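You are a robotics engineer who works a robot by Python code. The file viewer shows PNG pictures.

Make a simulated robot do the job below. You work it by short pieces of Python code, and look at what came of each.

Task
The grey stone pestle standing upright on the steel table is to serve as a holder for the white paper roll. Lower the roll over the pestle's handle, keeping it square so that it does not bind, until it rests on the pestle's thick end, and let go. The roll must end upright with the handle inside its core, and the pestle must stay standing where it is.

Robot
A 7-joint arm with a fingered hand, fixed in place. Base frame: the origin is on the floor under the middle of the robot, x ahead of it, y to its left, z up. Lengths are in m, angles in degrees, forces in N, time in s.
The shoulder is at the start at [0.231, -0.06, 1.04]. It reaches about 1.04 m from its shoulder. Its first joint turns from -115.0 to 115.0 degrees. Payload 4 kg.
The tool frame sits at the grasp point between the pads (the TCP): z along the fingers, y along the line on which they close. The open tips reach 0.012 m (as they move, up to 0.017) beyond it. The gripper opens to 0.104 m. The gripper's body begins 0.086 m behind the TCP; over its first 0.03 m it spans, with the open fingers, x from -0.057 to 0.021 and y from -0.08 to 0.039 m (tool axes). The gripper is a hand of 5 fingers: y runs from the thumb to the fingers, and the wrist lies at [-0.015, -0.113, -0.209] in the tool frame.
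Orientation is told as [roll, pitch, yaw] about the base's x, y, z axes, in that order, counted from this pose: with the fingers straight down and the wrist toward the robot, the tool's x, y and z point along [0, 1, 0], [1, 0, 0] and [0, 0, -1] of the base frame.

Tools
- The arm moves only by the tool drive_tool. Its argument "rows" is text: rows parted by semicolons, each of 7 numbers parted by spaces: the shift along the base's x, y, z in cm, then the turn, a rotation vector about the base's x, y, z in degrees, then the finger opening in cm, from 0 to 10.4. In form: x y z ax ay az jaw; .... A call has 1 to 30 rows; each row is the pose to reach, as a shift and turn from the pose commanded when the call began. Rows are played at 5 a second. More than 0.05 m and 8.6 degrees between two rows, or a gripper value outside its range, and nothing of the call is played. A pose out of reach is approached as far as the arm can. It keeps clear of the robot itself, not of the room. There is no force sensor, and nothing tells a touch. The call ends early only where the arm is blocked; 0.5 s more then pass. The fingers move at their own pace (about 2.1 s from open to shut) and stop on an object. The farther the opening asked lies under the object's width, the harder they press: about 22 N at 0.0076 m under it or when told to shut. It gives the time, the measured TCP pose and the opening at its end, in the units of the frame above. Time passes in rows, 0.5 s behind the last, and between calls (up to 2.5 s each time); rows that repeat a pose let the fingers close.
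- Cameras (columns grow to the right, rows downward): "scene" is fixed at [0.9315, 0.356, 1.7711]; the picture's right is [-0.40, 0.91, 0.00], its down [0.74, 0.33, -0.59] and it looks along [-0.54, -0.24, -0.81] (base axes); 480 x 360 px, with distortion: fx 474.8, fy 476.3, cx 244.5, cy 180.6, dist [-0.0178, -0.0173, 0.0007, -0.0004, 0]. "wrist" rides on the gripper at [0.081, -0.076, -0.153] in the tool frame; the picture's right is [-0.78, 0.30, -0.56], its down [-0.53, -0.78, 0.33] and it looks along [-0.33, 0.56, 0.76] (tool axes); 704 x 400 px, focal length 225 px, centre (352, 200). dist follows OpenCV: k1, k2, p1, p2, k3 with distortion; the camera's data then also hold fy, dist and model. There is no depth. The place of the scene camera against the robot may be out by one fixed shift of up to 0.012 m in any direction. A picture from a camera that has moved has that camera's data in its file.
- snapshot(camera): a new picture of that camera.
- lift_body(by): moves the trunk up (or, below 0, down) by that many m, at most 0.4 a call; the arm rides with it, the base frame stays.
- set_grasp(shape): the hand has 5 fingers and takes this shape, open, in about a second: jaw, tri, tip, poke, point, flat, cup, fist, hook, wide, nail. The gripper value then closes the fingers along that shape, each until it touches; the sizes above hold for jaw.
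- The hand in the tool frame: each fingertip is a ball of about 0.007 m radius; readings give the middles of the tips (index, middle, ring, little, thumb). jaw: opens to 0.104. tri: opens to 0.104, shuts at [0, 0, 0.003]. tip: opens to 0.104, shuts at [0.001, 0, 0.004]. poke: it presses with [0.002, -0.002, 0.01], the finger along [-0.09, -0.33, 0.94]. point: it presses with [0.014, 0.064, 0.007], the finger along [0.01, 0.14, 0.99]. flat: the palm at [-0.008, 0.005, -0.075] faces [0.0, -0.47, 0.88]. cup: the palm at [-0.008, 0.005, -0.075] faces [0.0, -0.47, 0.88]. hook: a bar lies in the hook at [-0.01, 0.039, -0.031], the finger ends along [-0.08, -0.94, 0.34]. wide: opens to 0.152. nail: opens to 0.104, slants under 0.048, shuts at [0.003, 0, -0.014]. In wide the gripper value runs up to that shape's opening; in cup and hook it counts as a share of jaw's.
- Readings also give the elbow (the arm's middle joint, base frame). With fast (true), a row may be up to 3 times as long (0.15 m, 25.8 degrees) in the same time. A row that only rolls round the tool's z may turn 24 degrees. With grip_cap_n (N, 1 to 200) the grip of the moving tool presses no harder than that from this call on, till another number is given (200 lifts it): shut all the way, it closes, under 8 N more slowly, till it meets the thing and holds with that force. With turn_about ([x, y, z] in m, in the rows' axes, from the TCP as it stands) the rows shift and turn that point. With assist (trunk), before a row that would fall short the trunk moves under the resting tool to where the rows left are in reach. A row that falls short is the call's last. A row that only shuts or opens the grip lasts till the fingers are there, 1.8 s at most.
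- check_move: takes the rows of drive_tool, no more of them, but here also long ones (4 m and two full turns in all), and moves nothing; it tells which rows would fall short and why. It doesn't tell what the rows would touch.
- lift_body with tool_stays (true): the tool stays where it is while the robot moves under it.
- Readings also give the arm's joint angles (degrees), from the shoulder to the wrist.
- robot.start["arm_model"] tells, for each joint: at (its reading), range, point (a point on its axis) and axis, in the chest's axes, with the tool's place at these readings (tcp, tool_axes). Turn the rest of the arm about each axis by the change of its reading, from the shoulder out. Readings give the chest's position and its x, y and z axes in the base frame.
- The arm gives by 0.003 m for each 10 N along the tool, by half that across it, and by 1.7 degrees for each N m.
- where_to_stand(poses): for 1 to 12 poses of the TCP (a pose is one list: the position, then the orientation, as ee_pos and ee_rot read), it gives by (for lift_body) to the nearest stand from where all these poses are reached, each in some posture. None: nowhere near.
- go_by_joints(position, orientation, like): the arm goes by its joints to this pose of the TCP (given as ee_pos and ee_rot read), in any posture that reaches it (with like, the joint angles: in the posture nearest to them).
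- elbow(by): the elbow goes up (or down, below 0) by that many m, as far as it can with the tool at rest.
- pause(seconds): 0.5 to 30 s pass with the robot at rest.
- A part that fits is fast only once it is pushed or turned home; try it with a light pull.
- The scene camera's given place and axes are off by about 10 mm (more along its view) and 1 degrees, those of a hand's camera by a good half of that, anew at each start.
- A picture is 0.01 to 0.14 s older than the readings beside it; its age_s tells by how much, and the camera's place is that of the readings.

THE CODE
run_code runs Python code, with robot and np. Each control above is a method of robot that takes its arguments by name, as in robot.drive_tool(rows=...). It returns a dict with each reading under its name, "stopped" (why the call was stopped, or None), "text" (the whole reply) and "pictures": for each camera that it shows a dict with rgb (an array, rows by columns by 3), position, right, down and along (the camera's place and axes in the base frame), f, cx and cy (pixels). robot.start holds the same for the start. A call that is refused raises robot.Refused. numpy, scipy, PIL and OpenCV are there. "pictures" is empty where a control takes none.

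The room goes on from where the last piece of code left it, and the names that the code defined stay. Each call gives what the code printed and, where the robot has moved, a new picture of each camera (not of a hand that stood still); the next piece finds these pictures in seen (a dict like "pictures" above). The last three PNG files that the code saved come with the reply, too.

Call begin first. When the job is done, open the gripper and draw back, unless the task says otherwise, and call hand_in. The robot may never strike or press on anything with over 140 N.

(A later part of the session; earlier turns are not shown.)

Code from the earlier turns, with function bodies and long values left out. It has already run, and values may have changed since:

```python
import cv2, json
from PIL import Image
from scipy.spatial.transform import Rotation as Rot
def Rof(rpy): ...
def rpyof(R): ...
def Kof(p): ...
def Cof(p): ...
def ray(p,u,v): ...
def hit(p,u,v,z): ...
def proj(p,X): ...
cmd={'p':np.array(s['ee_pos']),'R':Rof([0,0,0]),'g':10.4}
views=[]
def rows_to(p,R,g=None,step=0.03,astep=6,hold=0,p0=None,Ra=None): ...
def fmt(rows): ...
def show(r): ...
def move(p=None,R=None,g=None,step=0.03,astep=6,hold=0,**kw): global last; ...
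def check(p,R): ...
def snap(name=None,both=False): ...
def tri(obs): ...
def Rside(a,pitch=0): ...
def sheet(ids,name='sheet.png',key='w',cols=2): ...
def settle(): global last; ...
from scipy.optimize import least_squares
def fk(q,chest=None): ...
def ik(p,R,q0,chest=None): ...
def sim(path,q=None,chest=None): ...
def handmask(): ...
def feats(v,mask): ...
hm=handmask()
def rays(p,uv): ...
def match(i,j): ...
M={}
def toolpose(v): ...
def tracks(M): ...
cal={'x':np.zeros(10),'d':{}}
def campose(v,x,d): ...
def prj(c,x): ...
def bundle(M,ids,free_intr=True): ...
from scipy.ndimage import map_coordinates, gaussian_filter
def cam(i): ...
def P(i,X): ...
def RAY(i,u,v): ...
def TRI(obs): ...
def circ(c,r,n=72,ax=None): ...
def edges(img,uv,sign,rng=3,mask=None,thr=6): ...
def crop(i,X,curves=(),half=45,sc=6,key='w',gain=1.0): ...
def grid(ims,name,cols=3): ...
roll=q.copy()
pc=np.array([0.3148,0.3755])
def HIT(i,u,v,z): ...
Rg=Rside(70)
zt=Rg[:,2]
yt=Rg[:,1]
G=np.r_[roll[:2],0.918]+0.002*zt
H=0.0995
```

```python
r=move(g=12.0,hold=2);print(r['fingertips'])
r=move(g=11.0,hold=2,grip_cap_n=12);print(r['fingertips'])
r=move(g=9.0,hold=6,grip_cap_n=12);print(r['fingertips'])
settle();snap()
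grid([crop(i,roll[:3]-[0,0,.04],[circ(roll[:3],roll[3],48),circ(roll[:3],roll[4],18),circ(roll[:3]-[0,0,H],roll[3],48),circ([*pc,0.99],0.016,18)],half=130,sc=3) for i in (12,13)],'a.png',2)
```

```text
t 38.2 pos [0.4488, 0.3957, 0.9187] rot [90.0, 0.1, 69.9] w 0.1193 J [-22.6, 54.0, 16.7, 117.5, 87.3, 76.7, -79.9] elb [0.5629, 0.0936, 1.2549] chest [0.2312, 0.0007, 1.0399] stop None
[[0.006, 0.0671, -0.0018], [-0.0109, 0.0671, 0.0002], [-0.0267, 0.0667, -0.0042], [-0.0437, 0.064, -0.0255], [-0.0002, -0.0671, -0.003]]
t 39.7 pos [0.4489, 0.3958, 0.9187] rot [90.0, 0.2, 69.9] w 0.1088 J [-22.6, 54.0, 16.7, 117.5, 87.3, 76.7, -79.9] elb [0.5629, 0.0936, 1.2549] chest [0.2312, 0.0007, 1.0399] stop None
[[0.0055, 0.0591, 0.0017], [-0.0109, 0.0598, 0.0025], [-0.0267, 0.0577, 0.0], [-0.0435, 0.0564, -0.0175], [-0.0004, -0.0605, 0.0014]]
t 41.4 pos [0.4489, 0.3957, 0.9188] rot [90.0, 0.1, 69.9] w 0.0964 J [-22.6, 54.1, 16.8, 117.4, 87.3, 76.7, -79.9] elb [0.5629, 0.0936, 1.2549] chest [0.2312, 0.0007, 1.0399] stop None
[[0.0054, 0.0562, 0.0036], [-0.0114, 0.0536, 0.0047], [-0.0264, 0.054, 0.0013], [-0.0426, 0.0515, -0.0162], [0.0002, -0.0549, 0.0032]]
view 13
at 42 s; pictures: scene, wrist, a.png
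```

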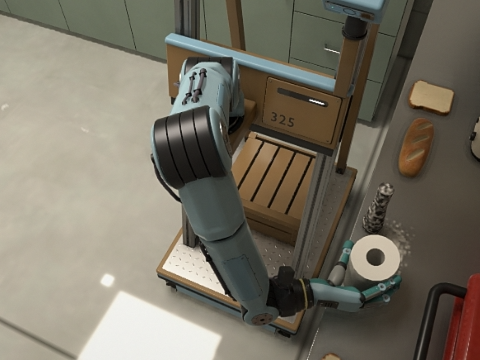

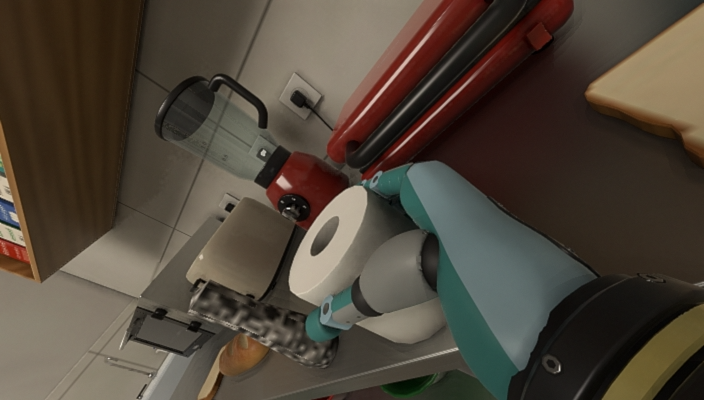

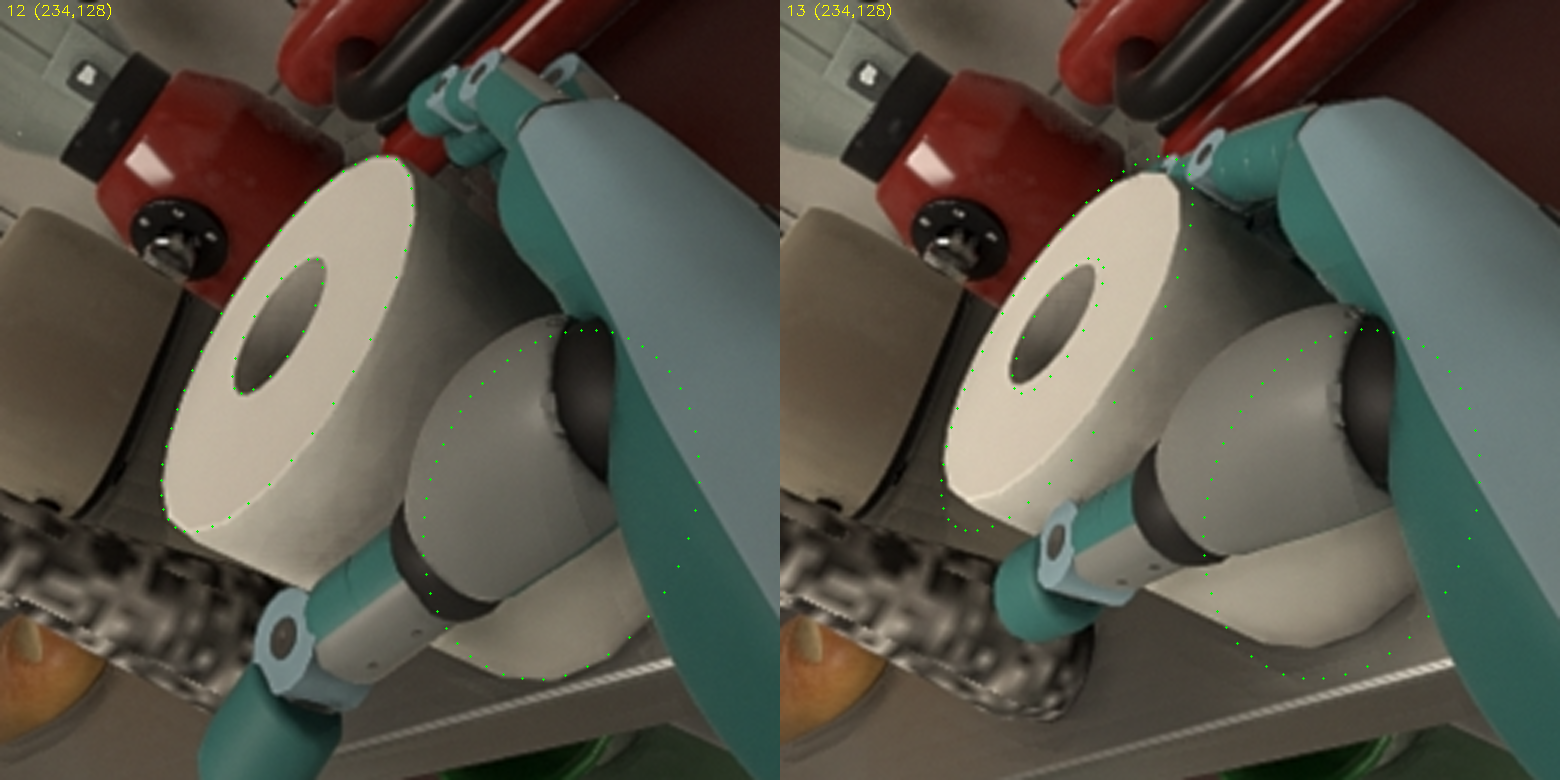

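```python
def rollcurves(q):
    ax=q[3:5]; a=Rot.from_rotvec([ax[0],ax[1],0]).apply([0,0,1.])
    return [circ(q[:3],roll[3],96,ax),circ(q[:3],roll[4],48,ax),circ(q[:3]-a*H,roll[3],96,ax)],a
hm2=np.full((400,704),255,np.uint8)
cv2.fillPoly(hm2,[np.array([(358,176),(410,152),(445,155),(500,190),(580,240),(610,268),(704,270),(704,400),(480,400),(440,325),(432,305),(380,322),(325,345),(300,340),(300,312),(325,292),(345,285),(358,255),(385,230),(425,222),(385,205),(366,186)])],0)
def silh(q,o):
    cs,a=rollcurves(q); d=o-q[:3]; d=d-a*(d@a); L=np.linalg.norm(d); d/=L; e=np.cross(a,d); c=roll[3]/L; out=[]
    for sg in (1,-1):
        rr=roll[3]*(c*d+sg*np.sqrt(1-c*c)*e); out.append(q[:3]+rr-np.linspace(0.004,H-0.004,30)[:,None]*a)
    return out
def ledges(img,uv,cen,rng,mask,thr=4):
    g=gaussian_filter(img.astype(float).mean(2),0.5); t=uv[-1]-uv[0];n=np.array([t[1],-t[0]])/np.linalg.norm(t)
    if (uv[0]-cen)@n<0:n=-n
    ss=np.arange(-rng,rng+.01,.1);out=[]
    for k in range(len(uv)):
        if not(5<uv[k,1]<395) or not mask[int(uv[k,1]),int(uv[k,0])]: continue
        q=uv[k]+ss[:,None]*n; d=-np.gradient(map_coordinates(g,[q[:,1],q[:,0]],order=3),.1); j=d.argmax()
        if d[j]>thr and 0<j<len(ss)-1: out.append((k,q[j],n))
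    return out
def fitroll(i,q,mask,rngs=(8,5,3,2,1.5),verbose=True):
    img=views[i]['w']['rgb'];o_=cam(i)[0]
    allc=lambda q:rollcurves(q)[0]+silh(q,o_)
    for rng in rngs:
        cs=allc(q);E=[]
        for w in range(3):
            e=edges(img,P(i,cs[w]),1 if w==1 else -1,rng=rng,mask=mask,thr=4)
            if w==2:
                cc=cs[2].mean(0); e=[x for x in e if (cs[2][x[0]]-cc)@(o_-cs[2][x[0]])>0]
            E.append(e)
        for w in (3,4): E.append(ledges(img,P(i,cs[w]),P(i,q[:3]-[0,0,.05])[0],rng,mask))
        def f(q):
            cs=allc(q);o=[]
            for w,e in enumerate(E):
                uv=P(i,cs[w]);o+=[(uv[k]-a)@n for k,a,n in e]
            return np.array(o)
        o=least_squares(f,q,loss='soft_l1' if rng>2 else 'cauchy',f_scale=.4,x_scale=[.001]*3+[.01]*2);q=o.x
    a=rollcurves(q)[1]; p,R=views[i].get('tp',None) or toolpose(views[i]); d=cal['d'].get(i,np.zeros(6)); R=Rot.from_rotvec(d[3:]).as_matrix()@R;p=p+d[:3]
    if verbose: print(i,'top',q[:3].round(4),'bot',(q[:3]-a*H).round(4),'tilt',np.degrees(q[3:]).round(2),'| tool top',(R.T@(q[:3]-p)).round(4),'bot',(R.T@(q[:3]-a*H-p)).round(4),[len(e) for e in E],np.median(abs(o.fun)).round(2))
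    return q
hmw=np.full((400,704),255,np.uint8)
cv2.fillPoly(hmw,[np.array([(365,160),(400,138),(440,150),(500,190),(580,240),(610,268),(704,270),(704,400),(480,400),(440,312),(380,345),(350,365),(345,400),(295,400),(300,360),(320,322),(362,298),(368,262),(395,235),(420,230),(398,200),(392,185),(372,178)])],0)
for i in (10,11,12): fitroll(i,np.r_[roll[:3],0,0],hmw,rngs=(3,2,1.5))
q13=fitroll(13,np.r_[roll[:3]+0.015*zt,0,0],hm2)
grid([crop(13,roll[:3]-[0,0,.04],rollcurves(q13)[0],half=110,sc=5)],'a.png',1)
Image.fromarray(views[13]['s']['rgb'][215:335,300:420]).resize((960,960),Image.BICUBIC).save('s2.png')
```

```text
10 top [0.4492 0.3956 0.9393] bot [0.4489 0.3957 0.8398] tilt [0.06 0.21] | tool top [-0.0289 -0.0004  0.0237] bot [-0.1284 -0.0002  0.024 ] [58, 41, 13, 2, 15] 0.2
11 top [0.4491 0.3961 0.9404] bot [0.4491 0.3967 0.8409] tilt [0.35 0.02] | tool top [ 0.0222 -0.0005  0.0236] bot [-0.0773  0.0002  0.0238] [96, 48, 17, 5, 2] 0.17
12 top [0.45   0.395  0.9402] bot [0.4501 0.3955 0.8407] tilt [ 0.28 -0.07] | tool top [ 0.0216 -0.0005 -0.0015] bot [-0.0779  0.0002 -0.0014] [95, 48, 14, 3, 2] 0.18
13 top [0.4374 0.4069 0.9361] bot [0.4341 0.4056 0.8367] tilt [-0.76  1.9 ] | tool top [0.0175 0.0065 0.0144] bot [-0.0819  0.0043  0.017 ] [86, 48, 8, 3, 4] 0.21
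at 42 s; pictures: a.png, s2.png
```

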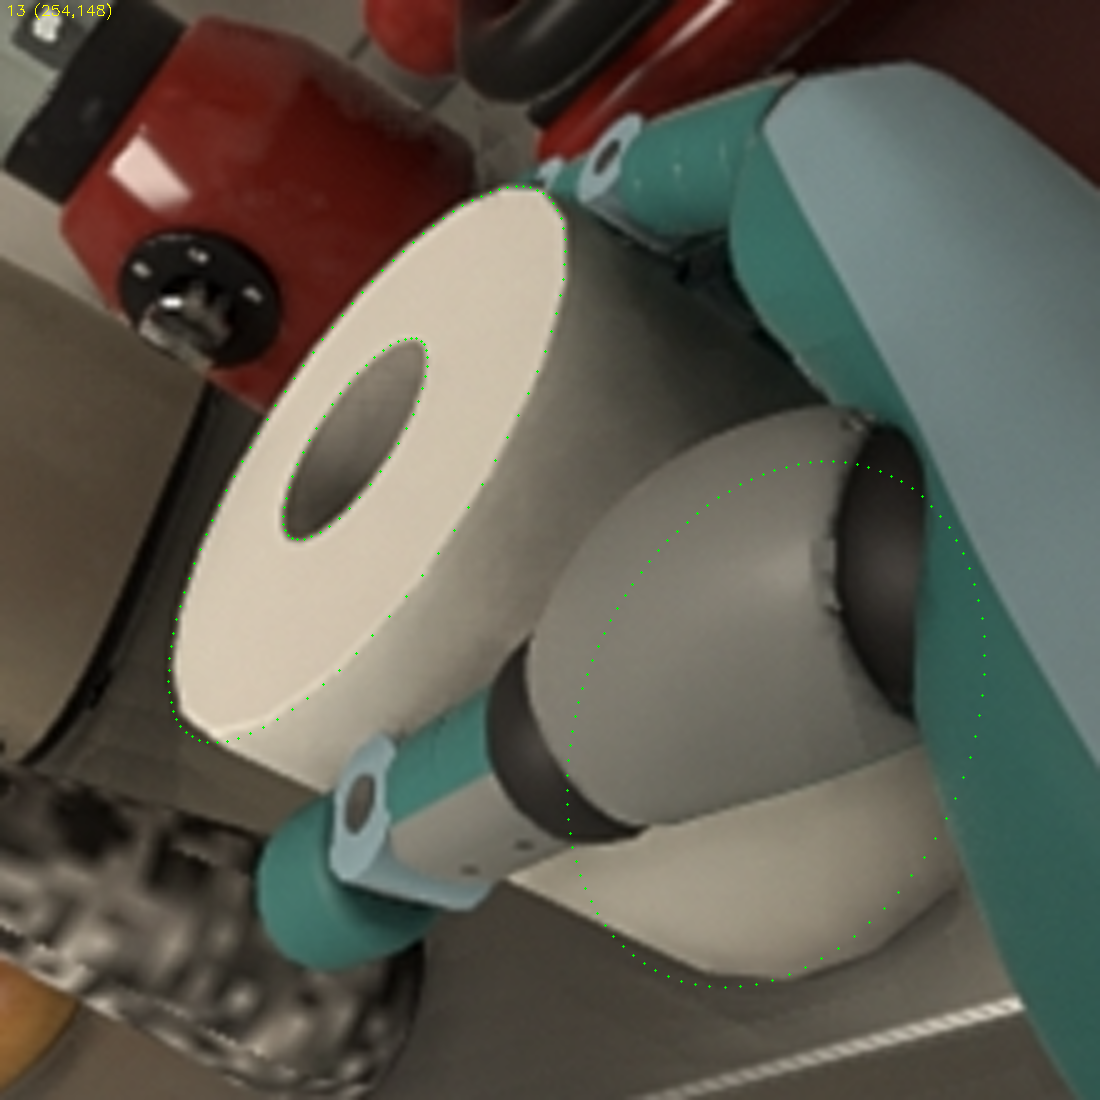

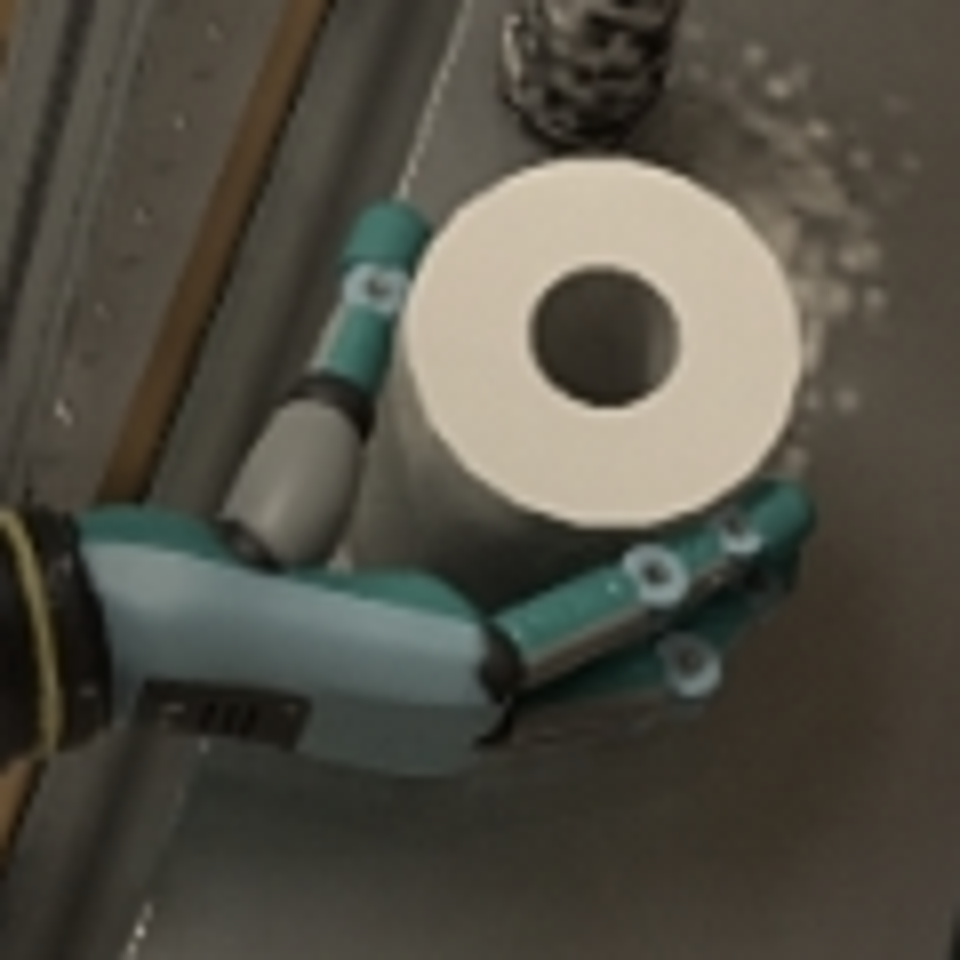

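```python
for dz,dy in [(0.02,0.003),(0.025,0.005),(0.022,0.008)]:
    q13=fitroll(13,np.r_[roll[:3]+dz*zt+dy*yt,0,0],hm2,rngs=(5,4,3,3,2,1.5))
grid([crop(13,roll[:3]-[0,0,.04],rollcurves(q13)[0],half=110,sc=5)],'a.png',1)
```

```text
13 top [0.4373 0.407  0.9361] bot [0.434  0.4057 0.8367] tilt [-0.76  1.92] | tool top [0.0175 0.0066 0.0145] bot [-0.082   0.0043  0.0171] [87, 48, 7, 3, 4] 0.21
13 top [0.4335 0.4106 0.9344] bot [0.43   0.4109 0.835 ] tilt [0.2  2.02] | tool top [0.0158 0.0086 0.0193] bot [-0.0837  0.0079  0.0227] [80, 48, 6, 2, 11] 0.24
13 top [0.436  0.4089 0.9353] bot [0.4324 0.4082 0.8358] tilt [-0.39  2.09] | tool top [0.0167 0.0079 0.0163] bot [-0.0828  0.0061  0.0195] [95, 48, 9, 3, 6] 0.21
at 42 s; pictures: a.png
```

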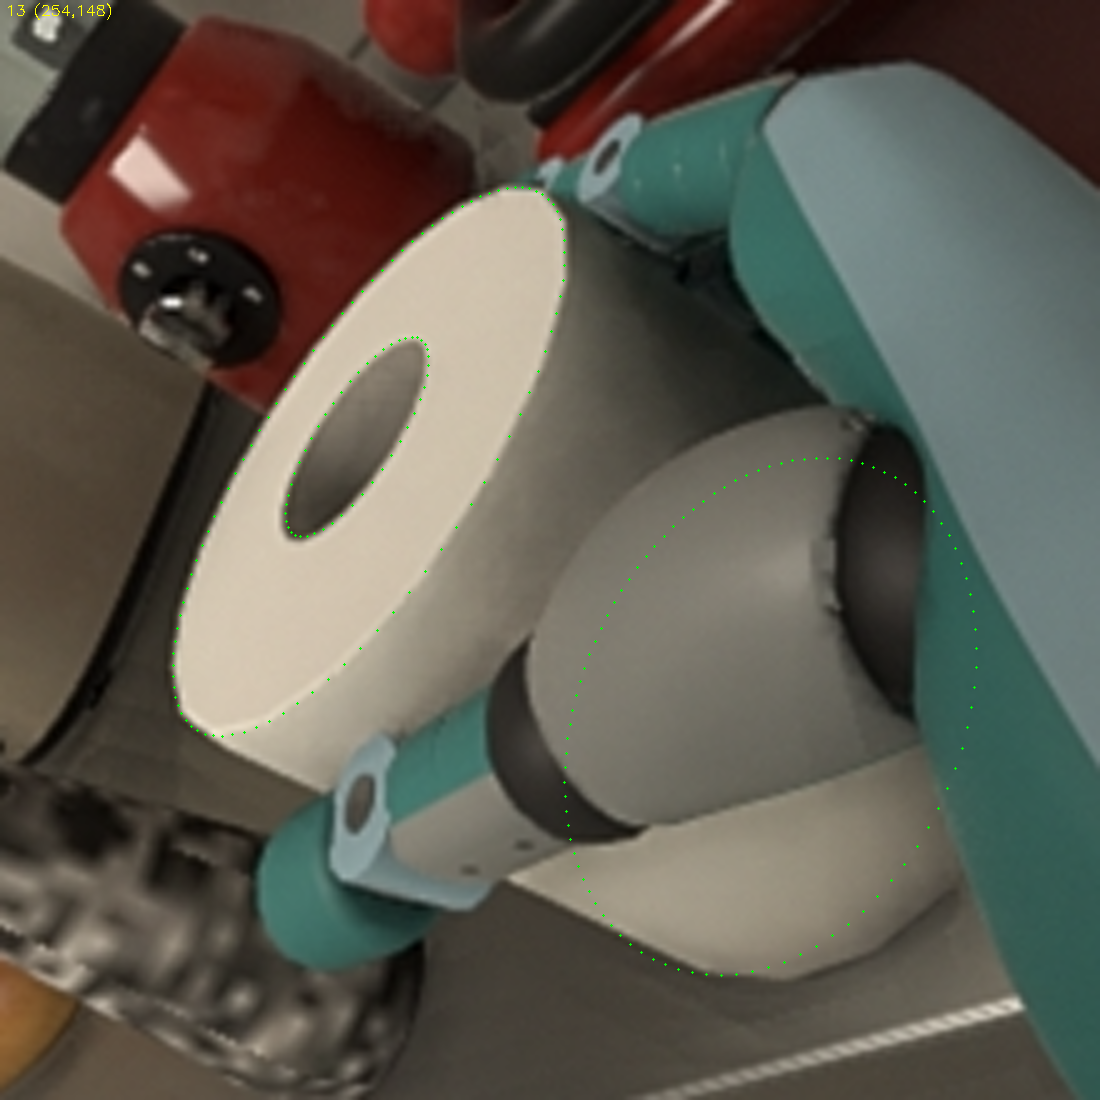

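```python
def oval(c,r,n,ax,sy,sz,ydir):
    t=np.linspace(0,2*np.pi,n,endpoint=False); y=np.array([ydir[0],ydir[1],0]);y/=np.linalg.norm(y); z=np.cross([0,0,1.],y)
    q=r*(sy*np.cos(t)[:,None]*y+sz*np.sin(t)[:,None]*z)
    return np.array(c)+Rot.from_rotvec([ax[0],ax[1],0]).apply(q)
def ovcurves(q,ydir,o=None):
    ax=q[3:5]; a=Rot.from_rotvec([ax[0],ax[1],0]).apply([0,0,1.])
    cs=[oval(q[:3],roll[3],96,ax,q[5],q[6],ydir),oval(q[:3],roll[4],48,ax,q[7],q[8],ydir),oval(q[:3]-a*H,roll[3],96,ax,q[5],q[6],ydir)]
    if o is not None:
        c=oval(q[:3],roll[3],720,ax,q[5],q[6],ydir); d=q[:3]-o; d-=a*(d@a); d/=np.linalg.norm(d); e=np.cross(a,d); an=((c-o)@e)/((c-o)@d)
        for k in (an.argmin(),an.argmax()): cs.append(c[k]-np.linspace(0.004,H-0.004,30)[:,None]*a)
    return cs,a
def fitov(i,q,mask,rngs=(5,3,2,1.5),szsd=0.003,ztop=None):
    img=views[i]['w']['rgb'];o_=cam(i)[0]
    p,R=views[i].get('tp',None) or toolpose(views[i]); d=cal['d'].get(i,np.zeros(6)); R=Rot.from_rotvec(d[3:]).as_matrix()@R;p=p+d[:3]
    yd=R[:,1]; allc=lambda q:ovcurves(q,yd,o_)[0]
    for rng in rngs:
        cs=allc(q);E=[]
        for w in range(3):
            e=edges(img,P(i,cs[w]),1 if w==1 else -1,rng=rng,mask=mask,thr=3)
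            if w==2:
                cc=cs[2].mean(0); e=[x for x in e if (cs[2][x[0]]-cc)@(o_-cs[2][x[0]])>0]
            E.append(e)
        for w in (3,4): E.append(ledges(img,P(i,cs[w]),P(i,q[:3]-[0,0,.05])[0],rng,mask,thr=3))
        def f(q):
            cs=allc(q);o=[]
            for w,e in enumerate(E):
                uv=P(i,cs[w]);o+=[(uv[k]-a)@n for k,a,n in e]
            return np.array(o)
        def g(q):
            r=f(q); r=np.sign(r)*np.sqrt(2*0.16*(np.sqrt(1+r*r/0.16)-1))
            return np.r_[r,(q[6]-1)/szsd*.5,0 if ztop is None else (q[2]-ztop)/0.0002]
        o=least_squares(g,q,x_scale=[.001]*3+[.01]*6);q=o.x
    a=ovcurves(q,yd)[1]
    print(i,'top',q[:3].round(4),'bot',(q[:3]-a*H).round(4),'tilt',np.degrees(q[3:5]).round(2),'sc',q[5:].round(3),'| tool top',(R.T@(q[:3]-p)).round(4),'bot',(R.T@(q[:3]-a*H-p)).round(4),[len(e) for e in E],np.median(abs(o.fun)).round(2))
    return q
q12=fitov(12,np.r_[roll[:3],0,0,1,1,1,1],hmw,rngs=(3,2,1.5))
q13=fitov(13,np.r_[roll[:3]+0.006*zt,0,0,.92,1,.9,1],hm2,rngs=(8,6,5,3,3,2,1.5))
q13=fitov(13,q13,hm2,rngs=(5,3,3,2,1.5),szsd=1,ztop=0.9402)
grid([crop(13,roll[:3]-[0,0,.04],ovcurves(q13,yt,cam(13)[0])[0],half=110,sc=5)],'a.png',1)
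Image.fromarray(np.hstack([views[i]['s']['rgb'][215:315,325:420] for i in (12,13)])).resize((1520,800),Image.BICUBIC).save('s2.png')
```

```text
12 top [0.4491 0.396  0.9397] bot [0.4489 0.3961 0.8402] tilt [0.09 0.16] sc [1.017 0.999 1.016 0.997] | tool top [ 0.0211  0.0001 -0.0003] bot [-0.0784  0.0004  0.    ] [95, 48, 15, 4, 12] 0.19
13 top [0.4437 0.4001 0.9394] bot [0.443  0.3997 0.8399] tilt [-0.21  0.44] sc [0.918 1.001 0.921 0.996] | tool top [0.0208 0.0022 0.0061] bot [-0.0787  0.0018  0.0067] [95, 48, 16, 1, 12] 0.16
13 top [0.4451 0.3989 0.9401] bot [0.4439 0.3987 0.8406] tilt [-0.1  0.7] sc [0.909 0.98  0.914 0.972] | tool top [0.0214 0.0016 0.0043] bot [-0.0781  0.0011  0.0054] [95, 48, 15, 2, 13] 0.18
at 42 s; pictures: a.png, s2.png
```

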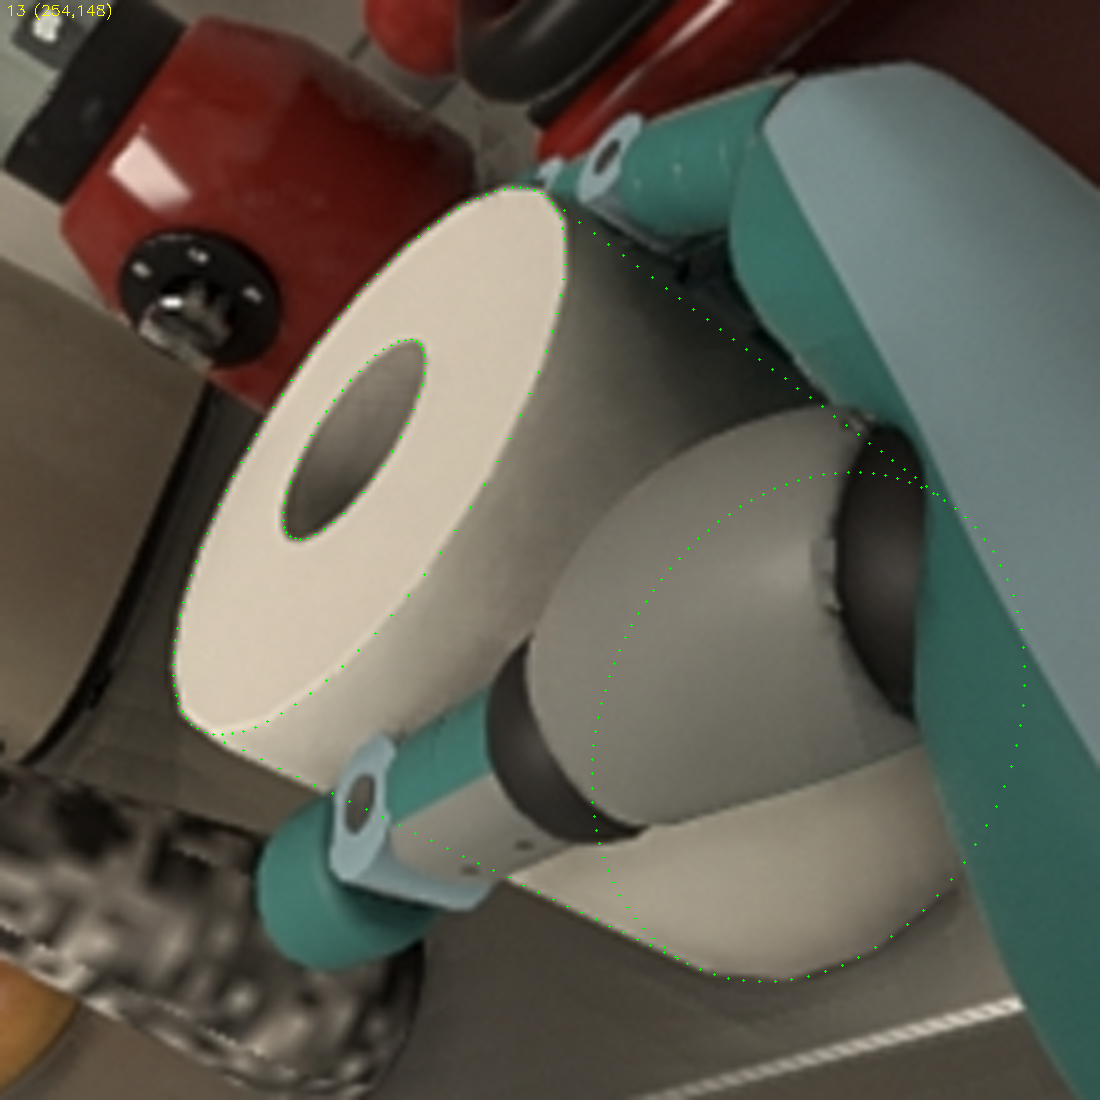

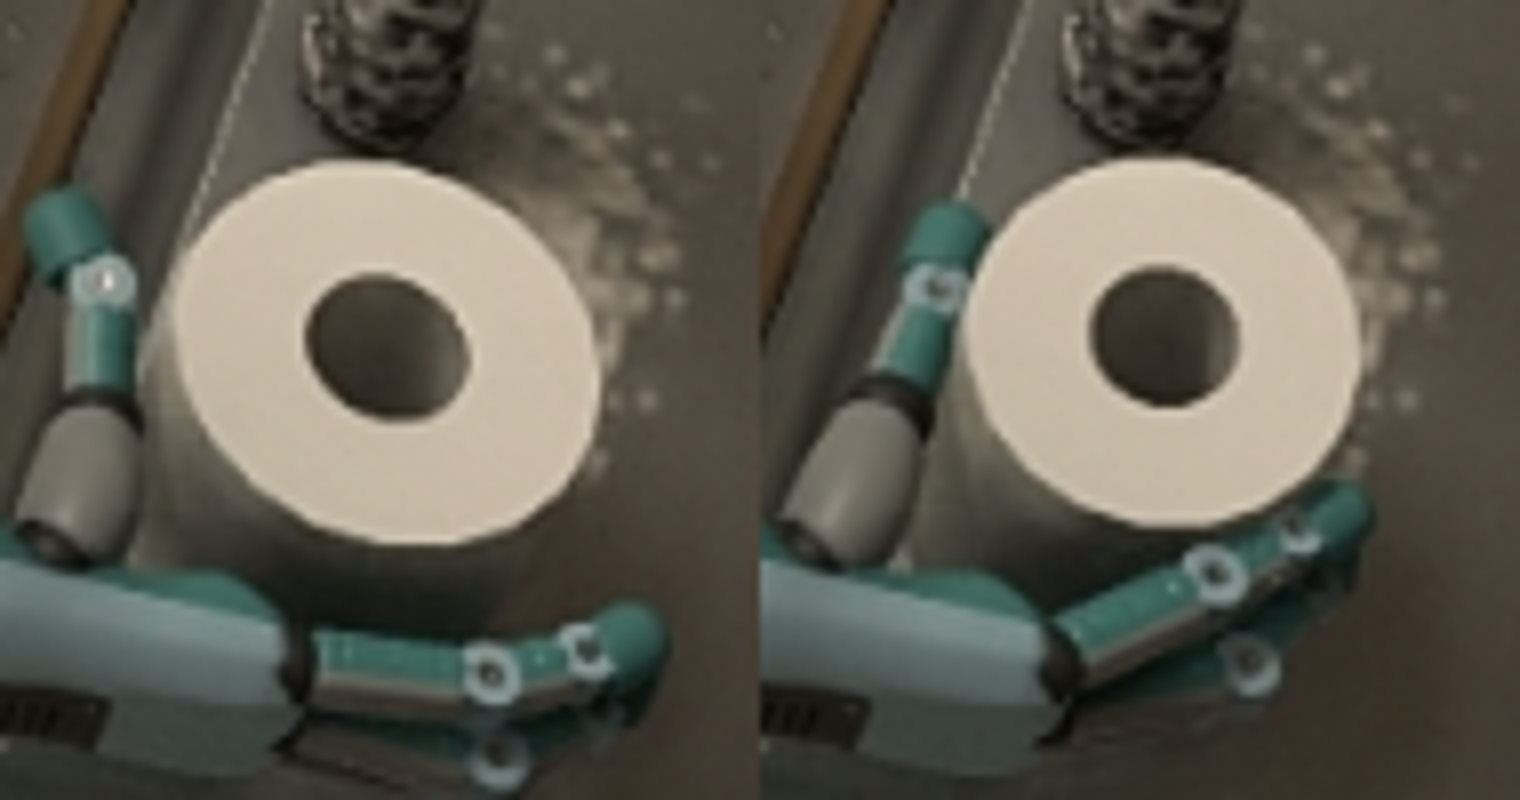

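```python
r=move(g=9.0,hold=6,grip_cap_n=5);print(r['fingertips'])
settle();snap()
q14=fitov(14,np.r_[q13[:5],.95,1,.95,1],hm2,rngs=(5,3,3,2,1.5))
grid([crop(14,roll[:3]-[0,0,.04],ovcurves(q14,yt,cam(14)[0])[0],half=110,sc=4)],'a.png',1)
```

```text
t 43.7 pos [0.4489, 0.3957, 0.9186] rot [90.0, 0.1, 69.9] w 0.0957 J [-22.6, 54.1, 16.8, 117.4, 87.3, 76.7, -80.0] elb [0.5629, 0.0936, 1.2549] chest [0.2312, 0.0007, 1.0399] stop None
[[0.0054, 0.0551, 0.0039], [-0.0114, 0.0536, 0.0047], [-0.027, 0.0538, 0.0006], [-0.0432, 0.0511, -0.0161], [0.0001, -0.0559, 0.0029]]
view 14
14 top [0.4429 0.3984 0.9394] bot [0.4423 0.3983 0.8399] tilt [-0.06  0.37] sc [0.959 1.    0.963 0.994] | tool top [0.0208 0.0003 0.0064] bot [-0.0787  0.0001  0.0069] [96, 48, 15, 4, 14] 0.19
at 44 s; pictures: scene, wrist, a.png
```

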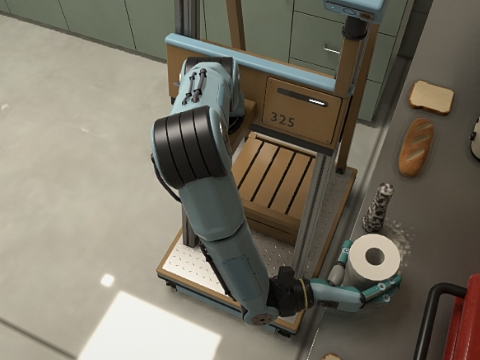

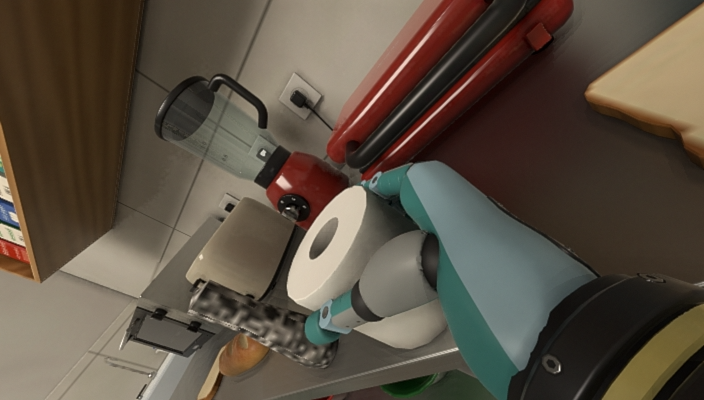

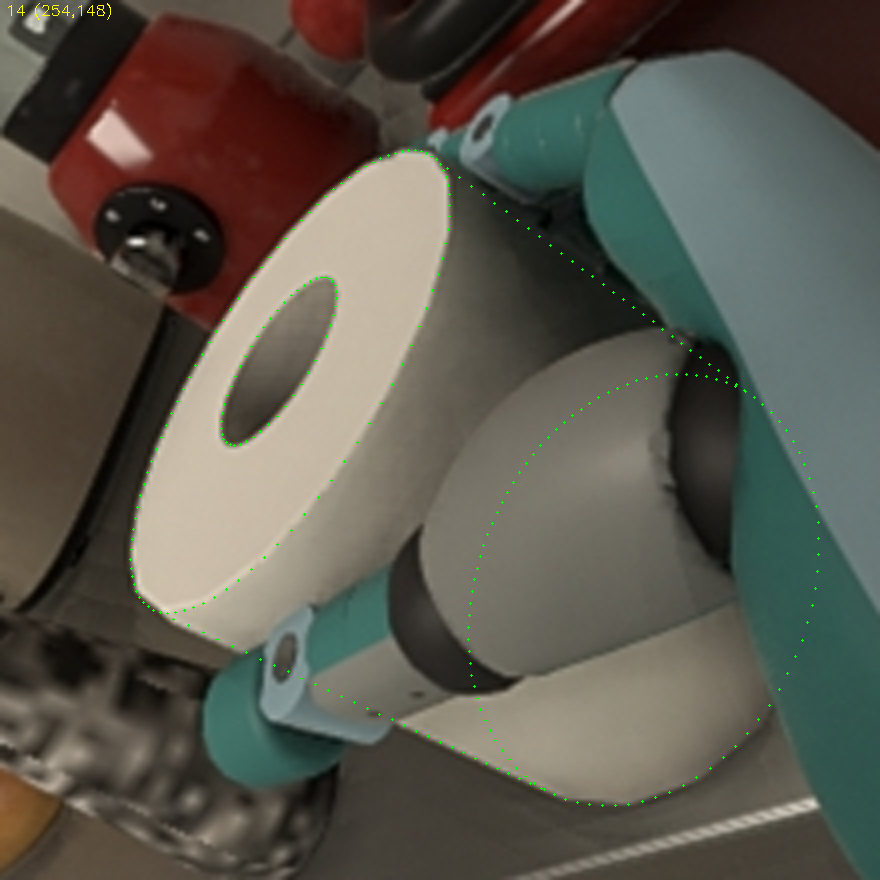

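```python
r=move(cmd['p']+[0,0,0.012],step=0.003);print(r['fingertips'])
last=robot.pause(seconds=1.5);snap()
q15=fitov(15,q14+np.r_[0,0,0.012,np.zeros(6)],hm2,rngs=(6,5,3,3,2,1.5))
grid([crop(15,q15[:3]-[0,0,.04],ovcurves(q15,yt,cam(15)[0])[0],half=110,sc=4)],'a.png',1)
```

```text
t 45.6 pos [0.4476, 0.3968, 0.9302] rot [90.0, 0.2, 69.9] w 0.0964 J [-22.3, 52.5, 17.1, 118.0, 87.4, 76.6, -78.9] elb [0.558, 0.0882, 1.2689] chest [0.2312, 0.0007, 1.0399] stop None
[[0.0049, 0.0548, 0.0041], [-0.0114, 0.0536, 0.0047], [-0.0283, 0.0528, 0.0007], [-0.0427, 0.0533, -0.0176], [0.0001, -0.0559, 0.0029]]
view 15
15 top [0.4411 0.3985 0.9497] bot [0.443  0.3971 0.8502] tilt [-0.83 -1.05] sc [0.96  1.    0.959 0.992] | tool top [ 0.02   -0.0002  0.0066] bot [-0.0794 -0.0007  0.0043] [95, 48, 15, 4, 14] 0.18
at 47 s; pictures: scene, wrist, a.png
```

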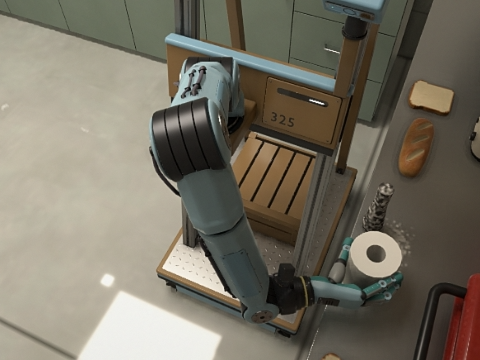

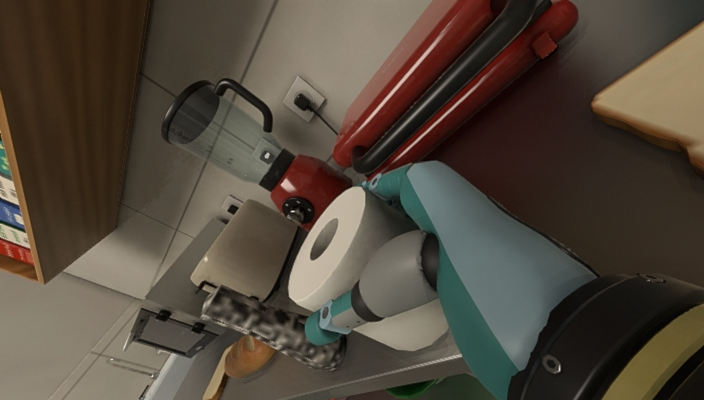

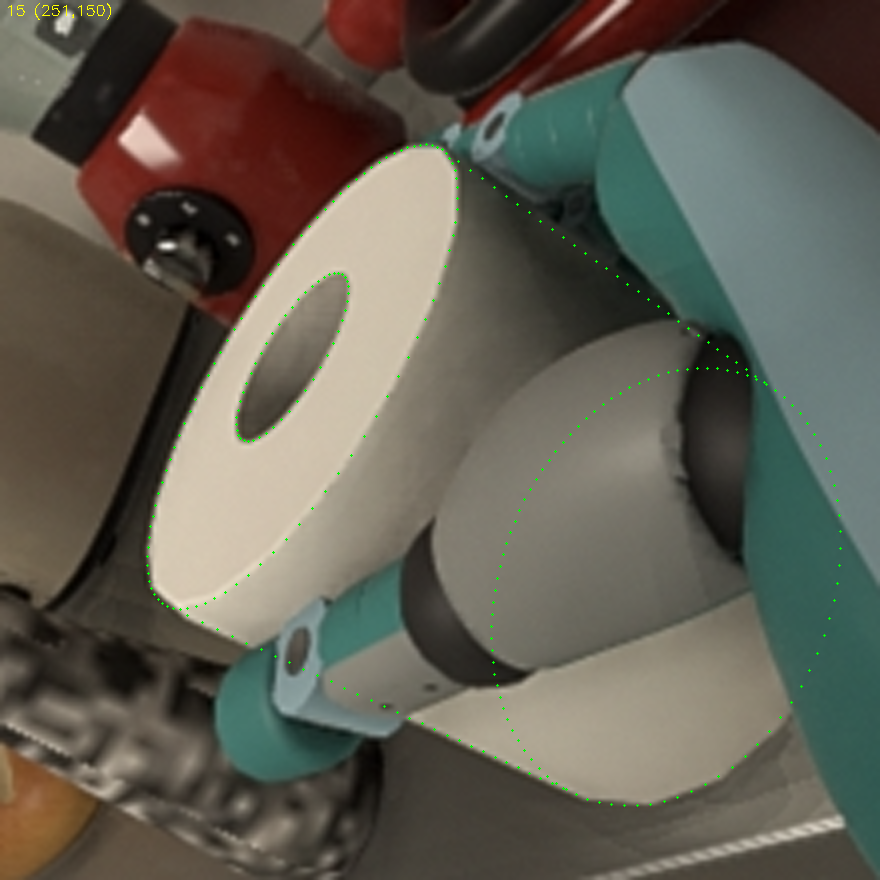

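```python
def pose(i):
    p,R=views[i].get('tp',None) or toolpose(views[i]); d=cal['d'].get(i,np.zeros(6)); return p+d[:3],Rot.from_rotvec(d[3:]).as_matrix()@R
def carry(q,i,j):
    p,R=pose(i);p2,R2=pose(j); T=R2@R.T; a=T@Rot.from_rotvec([q[3],q[4],0]).apply([0,0,1.])
    return np.r_[p2+T@(q[:3]-p),-a[1],a[0],q[5:]]
Q={15:q15}
def look(prev,rngs=(4,3,2,1.5)):
    settle();snap();j=len(views)-1
    Q[j]=fitov(j,carry(Q[prev],prev,j),hm2,rngs=rngs); return j
r=move([cmd['p'][0],cmd['p'][1],1.00],step=0.012);j=look(15)
r=move([cmd['p'][0],cmd['p'][1],1.10],step=0.012);j=look(j)
sheet([16,17])
```

```text
t 48.9 pos [0.4473, 0.3979, 0.9999] rot [90.0, 0.2, 69.9] w 0.098 J [-21.5, 43.3, 18.5, 120.3, 88.2, 77.2, -72.1] elb [0.5206, 0.0693, 1.3215] chest [0.2311, 0.0007, 1.0401] stop None
view 16
16 top [0.4405 0.3995 1.0193] bot [0.4462 0.3977 0.92  ] tilt [-1.02 -3.29] sc [0.958 1.    0.953 0.985] | tool top [ 0.0192 -0.0003  0.0078] bot [-0.0801  0.0001  0.0019] [95, 48, 14, 5, 14] 0.18
t 51.8 pos [0.4479, 0.3974, 1.0998] rot [90.0, 0.2, 69.9] w 0.0974 J [-20.1, 30.6, 20.3, 120.5, 88.9, 78.7, -59.8] elb [0.4583, 0.0391, 1.3877] chest [0.2321, 0.0005, 1.0393] stop None
view 17
17 top [0.4399 0.3998 1.1195] bot [0.4456 0.3978 1.0202] tilt [-1.15 -3.34] sc [0.961 1.    0.961 0.981] | tool top [ 0.019  -0.0002  0.0082] bot [-0.0803  0.0002  0.0021] [95, 48, 14, 7, 14] 0.17
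at 52 s; pictures: scene, wrist, sheet.png
```

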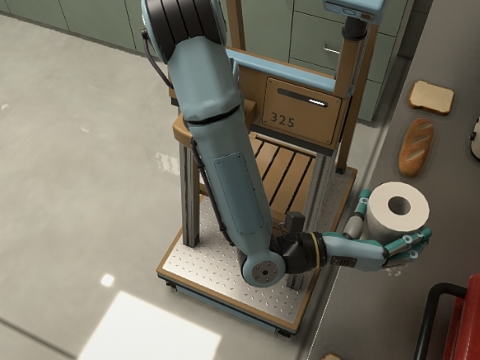

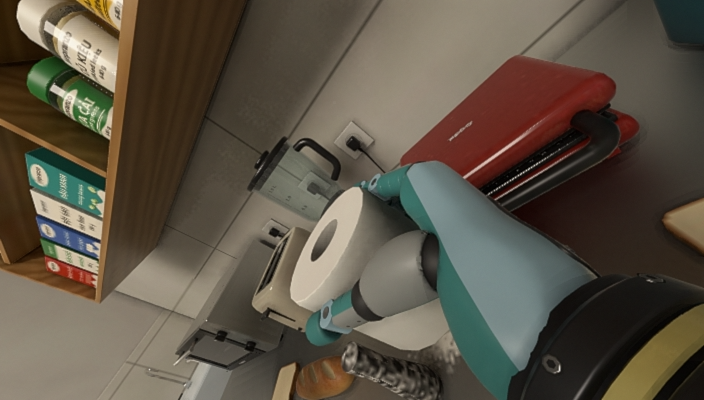

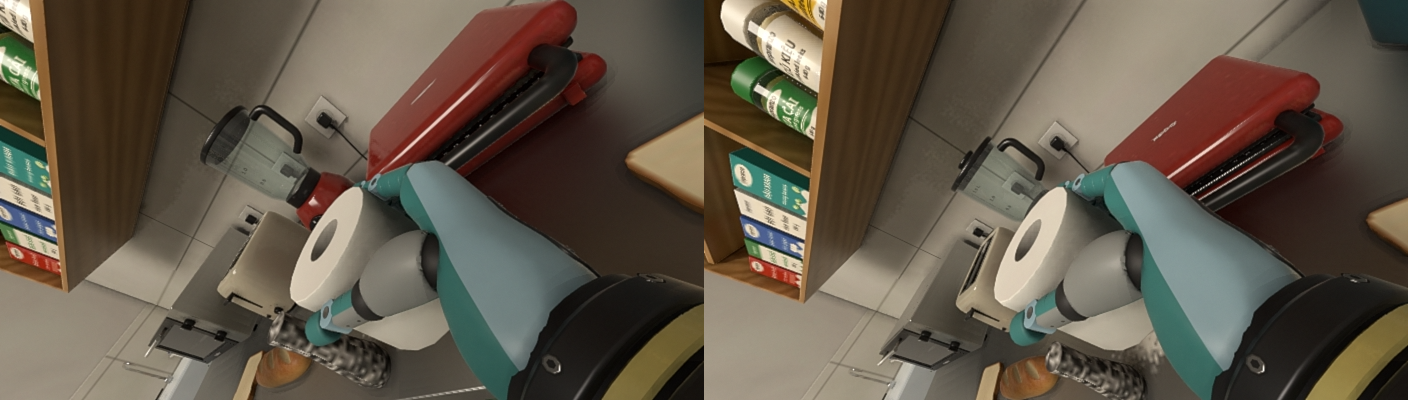

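```python
Rn=Rot.from_rotvec([-Q[17][3],-Q[17][4],0]).as_matrix()@cmd['R']
r=move([0.39,0.385,1.10],Rn,step=0.008,astep=0.6);j=look(17)
grid([crop(j,Q[j][:3]-[0,0,.07],ovcurves(Q[j],yt,cam(j)[0])[0]+[circ([*pc,0.99],0.016,24),circ([*pc,0.86],0.024,24)],half=130,sc=4)],'a.png',1)
```

```text
t 54.5 pos [0.3902, 0.3856, 1.1012] rot [93.3, 0.1, 69.8] w 0.0971 J [-20.6, 28.1, 23.2, 129.8, 94.6, 79.1, -65.3] elb [0.4388, 0.0375, 1.395] chest [0.232, 0.0005, 1.0393] stop None
view 18
18 top [0.3829 0.3873 1.1204] bot [0.384  0.387  1.0209] tilt [-0.16 -0.58] sc [0.957 1.    0.959 0.983] | tool top [ 0.0191 -0.0005  0.0078] bot [-0.0802 -0.0001  0.0011] [87, 48, 14, 6, 14] 0.18
at 55 s; pictures: scene, wrist, a.png
```

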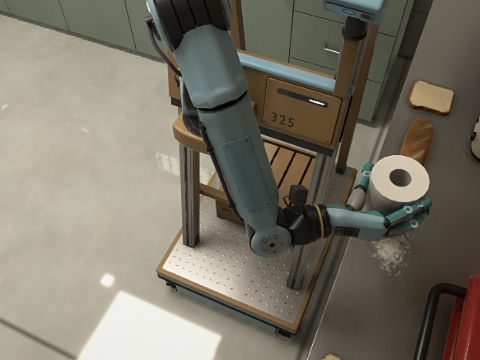

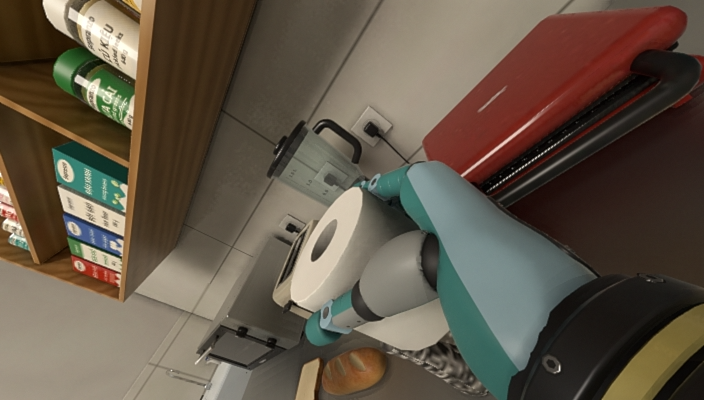

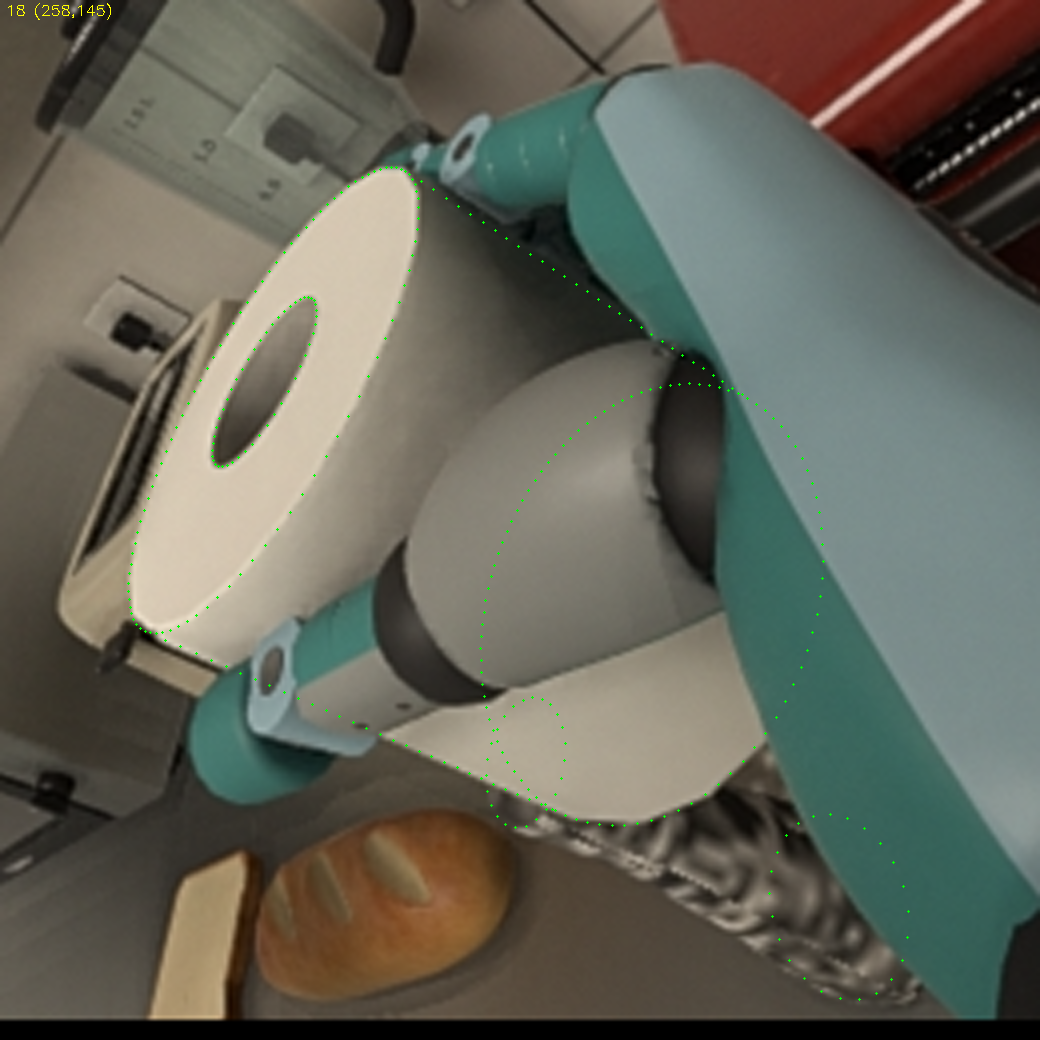

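```python
hm3=hm.copy(); cv2.fillPoly(hm3,[np.array([(280,300),(290,250),(325,195),(360,178),(460,300),(450,345),(410,356),(350,335),(300,315)])],0)
hmW=cv2.erode(hmw,np.ones((7,7),np.uint8))
def addviews(ids,masks):
    for i,m in zip(ids,masks):
        views[i]['f']=feats(views[i],m)
        for k in range(i):
            if 'f' in views[k] and np.linalg.norm(views[k]['w']['position']-views[i]['w']['position'])>0.015: M[k,i]=match(k,i)
addviews([8,9,10,11,12,15,16,17,18],[hmW]*5+[hm3]*4)
ids=[i for i,v in enumerate(views) if 'f' in v]
bundle(M,ids)
def fitpestle():
    X=cal['X']; k=(np.linalg.norm(X[:,:2]-pc,axis=1)<0.03)&(X[:,2]>0.865)&(X[:,2]<0.986); Y=X[k]
    zs=np.linspace(0.865,0.986,7)
    f=lambda q:(np.linalg.norm(Y[:,:2]-q[:2],axis=1)-np.interp(Y[:,2],zs,q[2:]))*1000
    o=least_squares(f,np.r_[pc,[0.018]*7],loss='cauchy',f_scale=.6,x_scale=.001)
    print(len(Y),o.x.round(4),zs.round(3),np.median(abs(o.fun)))
    k=(np.linalg.norm(X[:,:2]-pc,axis=1)<0.01)&(X[:,2]>0.98);print('top',np.median(X[k,2]))
    k=(np.linalg.norm(X[:,:2]-[0.35,0.44],axis=1)<0.04)&(abs(X[:,2]-.84)<.01);print('table',np.median(X[k,2]))
    return o.x
pq=fitpestle()
```

```text
2712 8547 med 0.257 t [-2.2  5.6 -1. ] r [ 0.11  0.01 -0.62] [ 0.5756  0.0015 -0.498  -0.1775]
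2397 7480 med 0.176 t [-1.6  5.7 -0.7] r [ 0.15  0.03 -0.54] [ 0.1817  0.0006 -0.5943 -0.4346]
2104 6402 med 0.145 t [-1.4  5.6 -0.7] r [ 0.17  0.04 -0.49] [ 1.069e-01  5.000e-04 -6.092e-01 -5.009e-01]
sd [0.51 0.64 0.63] [0.06 0.05 0.09] [0.223  0.0005 0.1412 0.1347]
[[ 0.15  0.36  0.39  0.04 -0.05  0.04]
 [ 0.37  0.16 -0.29  0.04 -0.02  0.01]
 [-0.97  0.09  0.62 -0.03  0.03 -0.  ]
 [ 0.58 -0.07  0.09 -0.09  0.01 -0.01]
 [ 0.09 -0.43 -0.42  0.02 -0.03 -0.05]
 [ 0.04  0.02 -0.39 -0.02 -0.02 -0.05]
 [-0.37 -0.53  0.21 -0.05 -0.06 -0.02]
 [ 0.48 -0.01 -0.24  0.07  0.03  0.02]
 [ 0.04  0.58 -0.06  0.04  0.02 -0.  ]
 [-0.18  0.03  0.52  0.01 -0.02  0.03]
 [-0.   -0.36 -0.39  0.   -0.    0.04]
 [-0.97  0.69 -0.25  0.    0.02  0.01]
 [ 0.48 -0.02  0.23 -0.03 -0.01  0.04]
 [ 0.05 -0.5   0.24 -0.04  0.01  0.02]
 [-0.12 -0.26 -0.08  0.02 -0.02  0.02]
 [ 0.35  0.25 -0.18  0.02 -0.   -0.1 ]]
226 [0.3158 0.3753 0.0235 0.0208 0.0184 0.0165 0.0148 0.0152 0.0154] [0.865 0.885 0.905 0.926 0.946 0.966 0.986] 0.4724023845013754
top 0.9924761444133513
table 0.840897080631501
at 55 s; pictures: none, as the robot has not moved
```

```python
zs=np.linspace(0.865,0.986,7)
def pestlesil(o,c,rs,z=None):
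    z=np.linspace(0.865,0.988,22) if z is None else z; r=np.interp(z,zs,rs); d=o[:2]-c; L=np.linalg.norm(d); d=d/L; e=np.array([-d[1],d[0]]); out=[]
    dr=(np.interp(z+.005,zs,rs)-np.interp(z-.005,zs,rs))/.01
    cs=np.clip((r+dr*(o[2]-z))/L,-1,1)
    for sg in (1,-1): out.append(np.c_[c+r[:,None]*(cs[:,None]*d+sg*np.sqrt(1-cs**2)[:,None]*e),z])
    return out
grid([crop(i,[*pq[:2],0.94],pestlesil(cam(i)[0],pq[:2],pq[2:])+[circ([*pq[:2],0.989],0.0156,24)],half=h,sc=480//(2*h),gain=1.7) for i,h in ((1,40),(2,40),(3,48),(4,48),(17,60),(11,80))],'a.png')
```

```text
at 55 s; pictures: a.png
```

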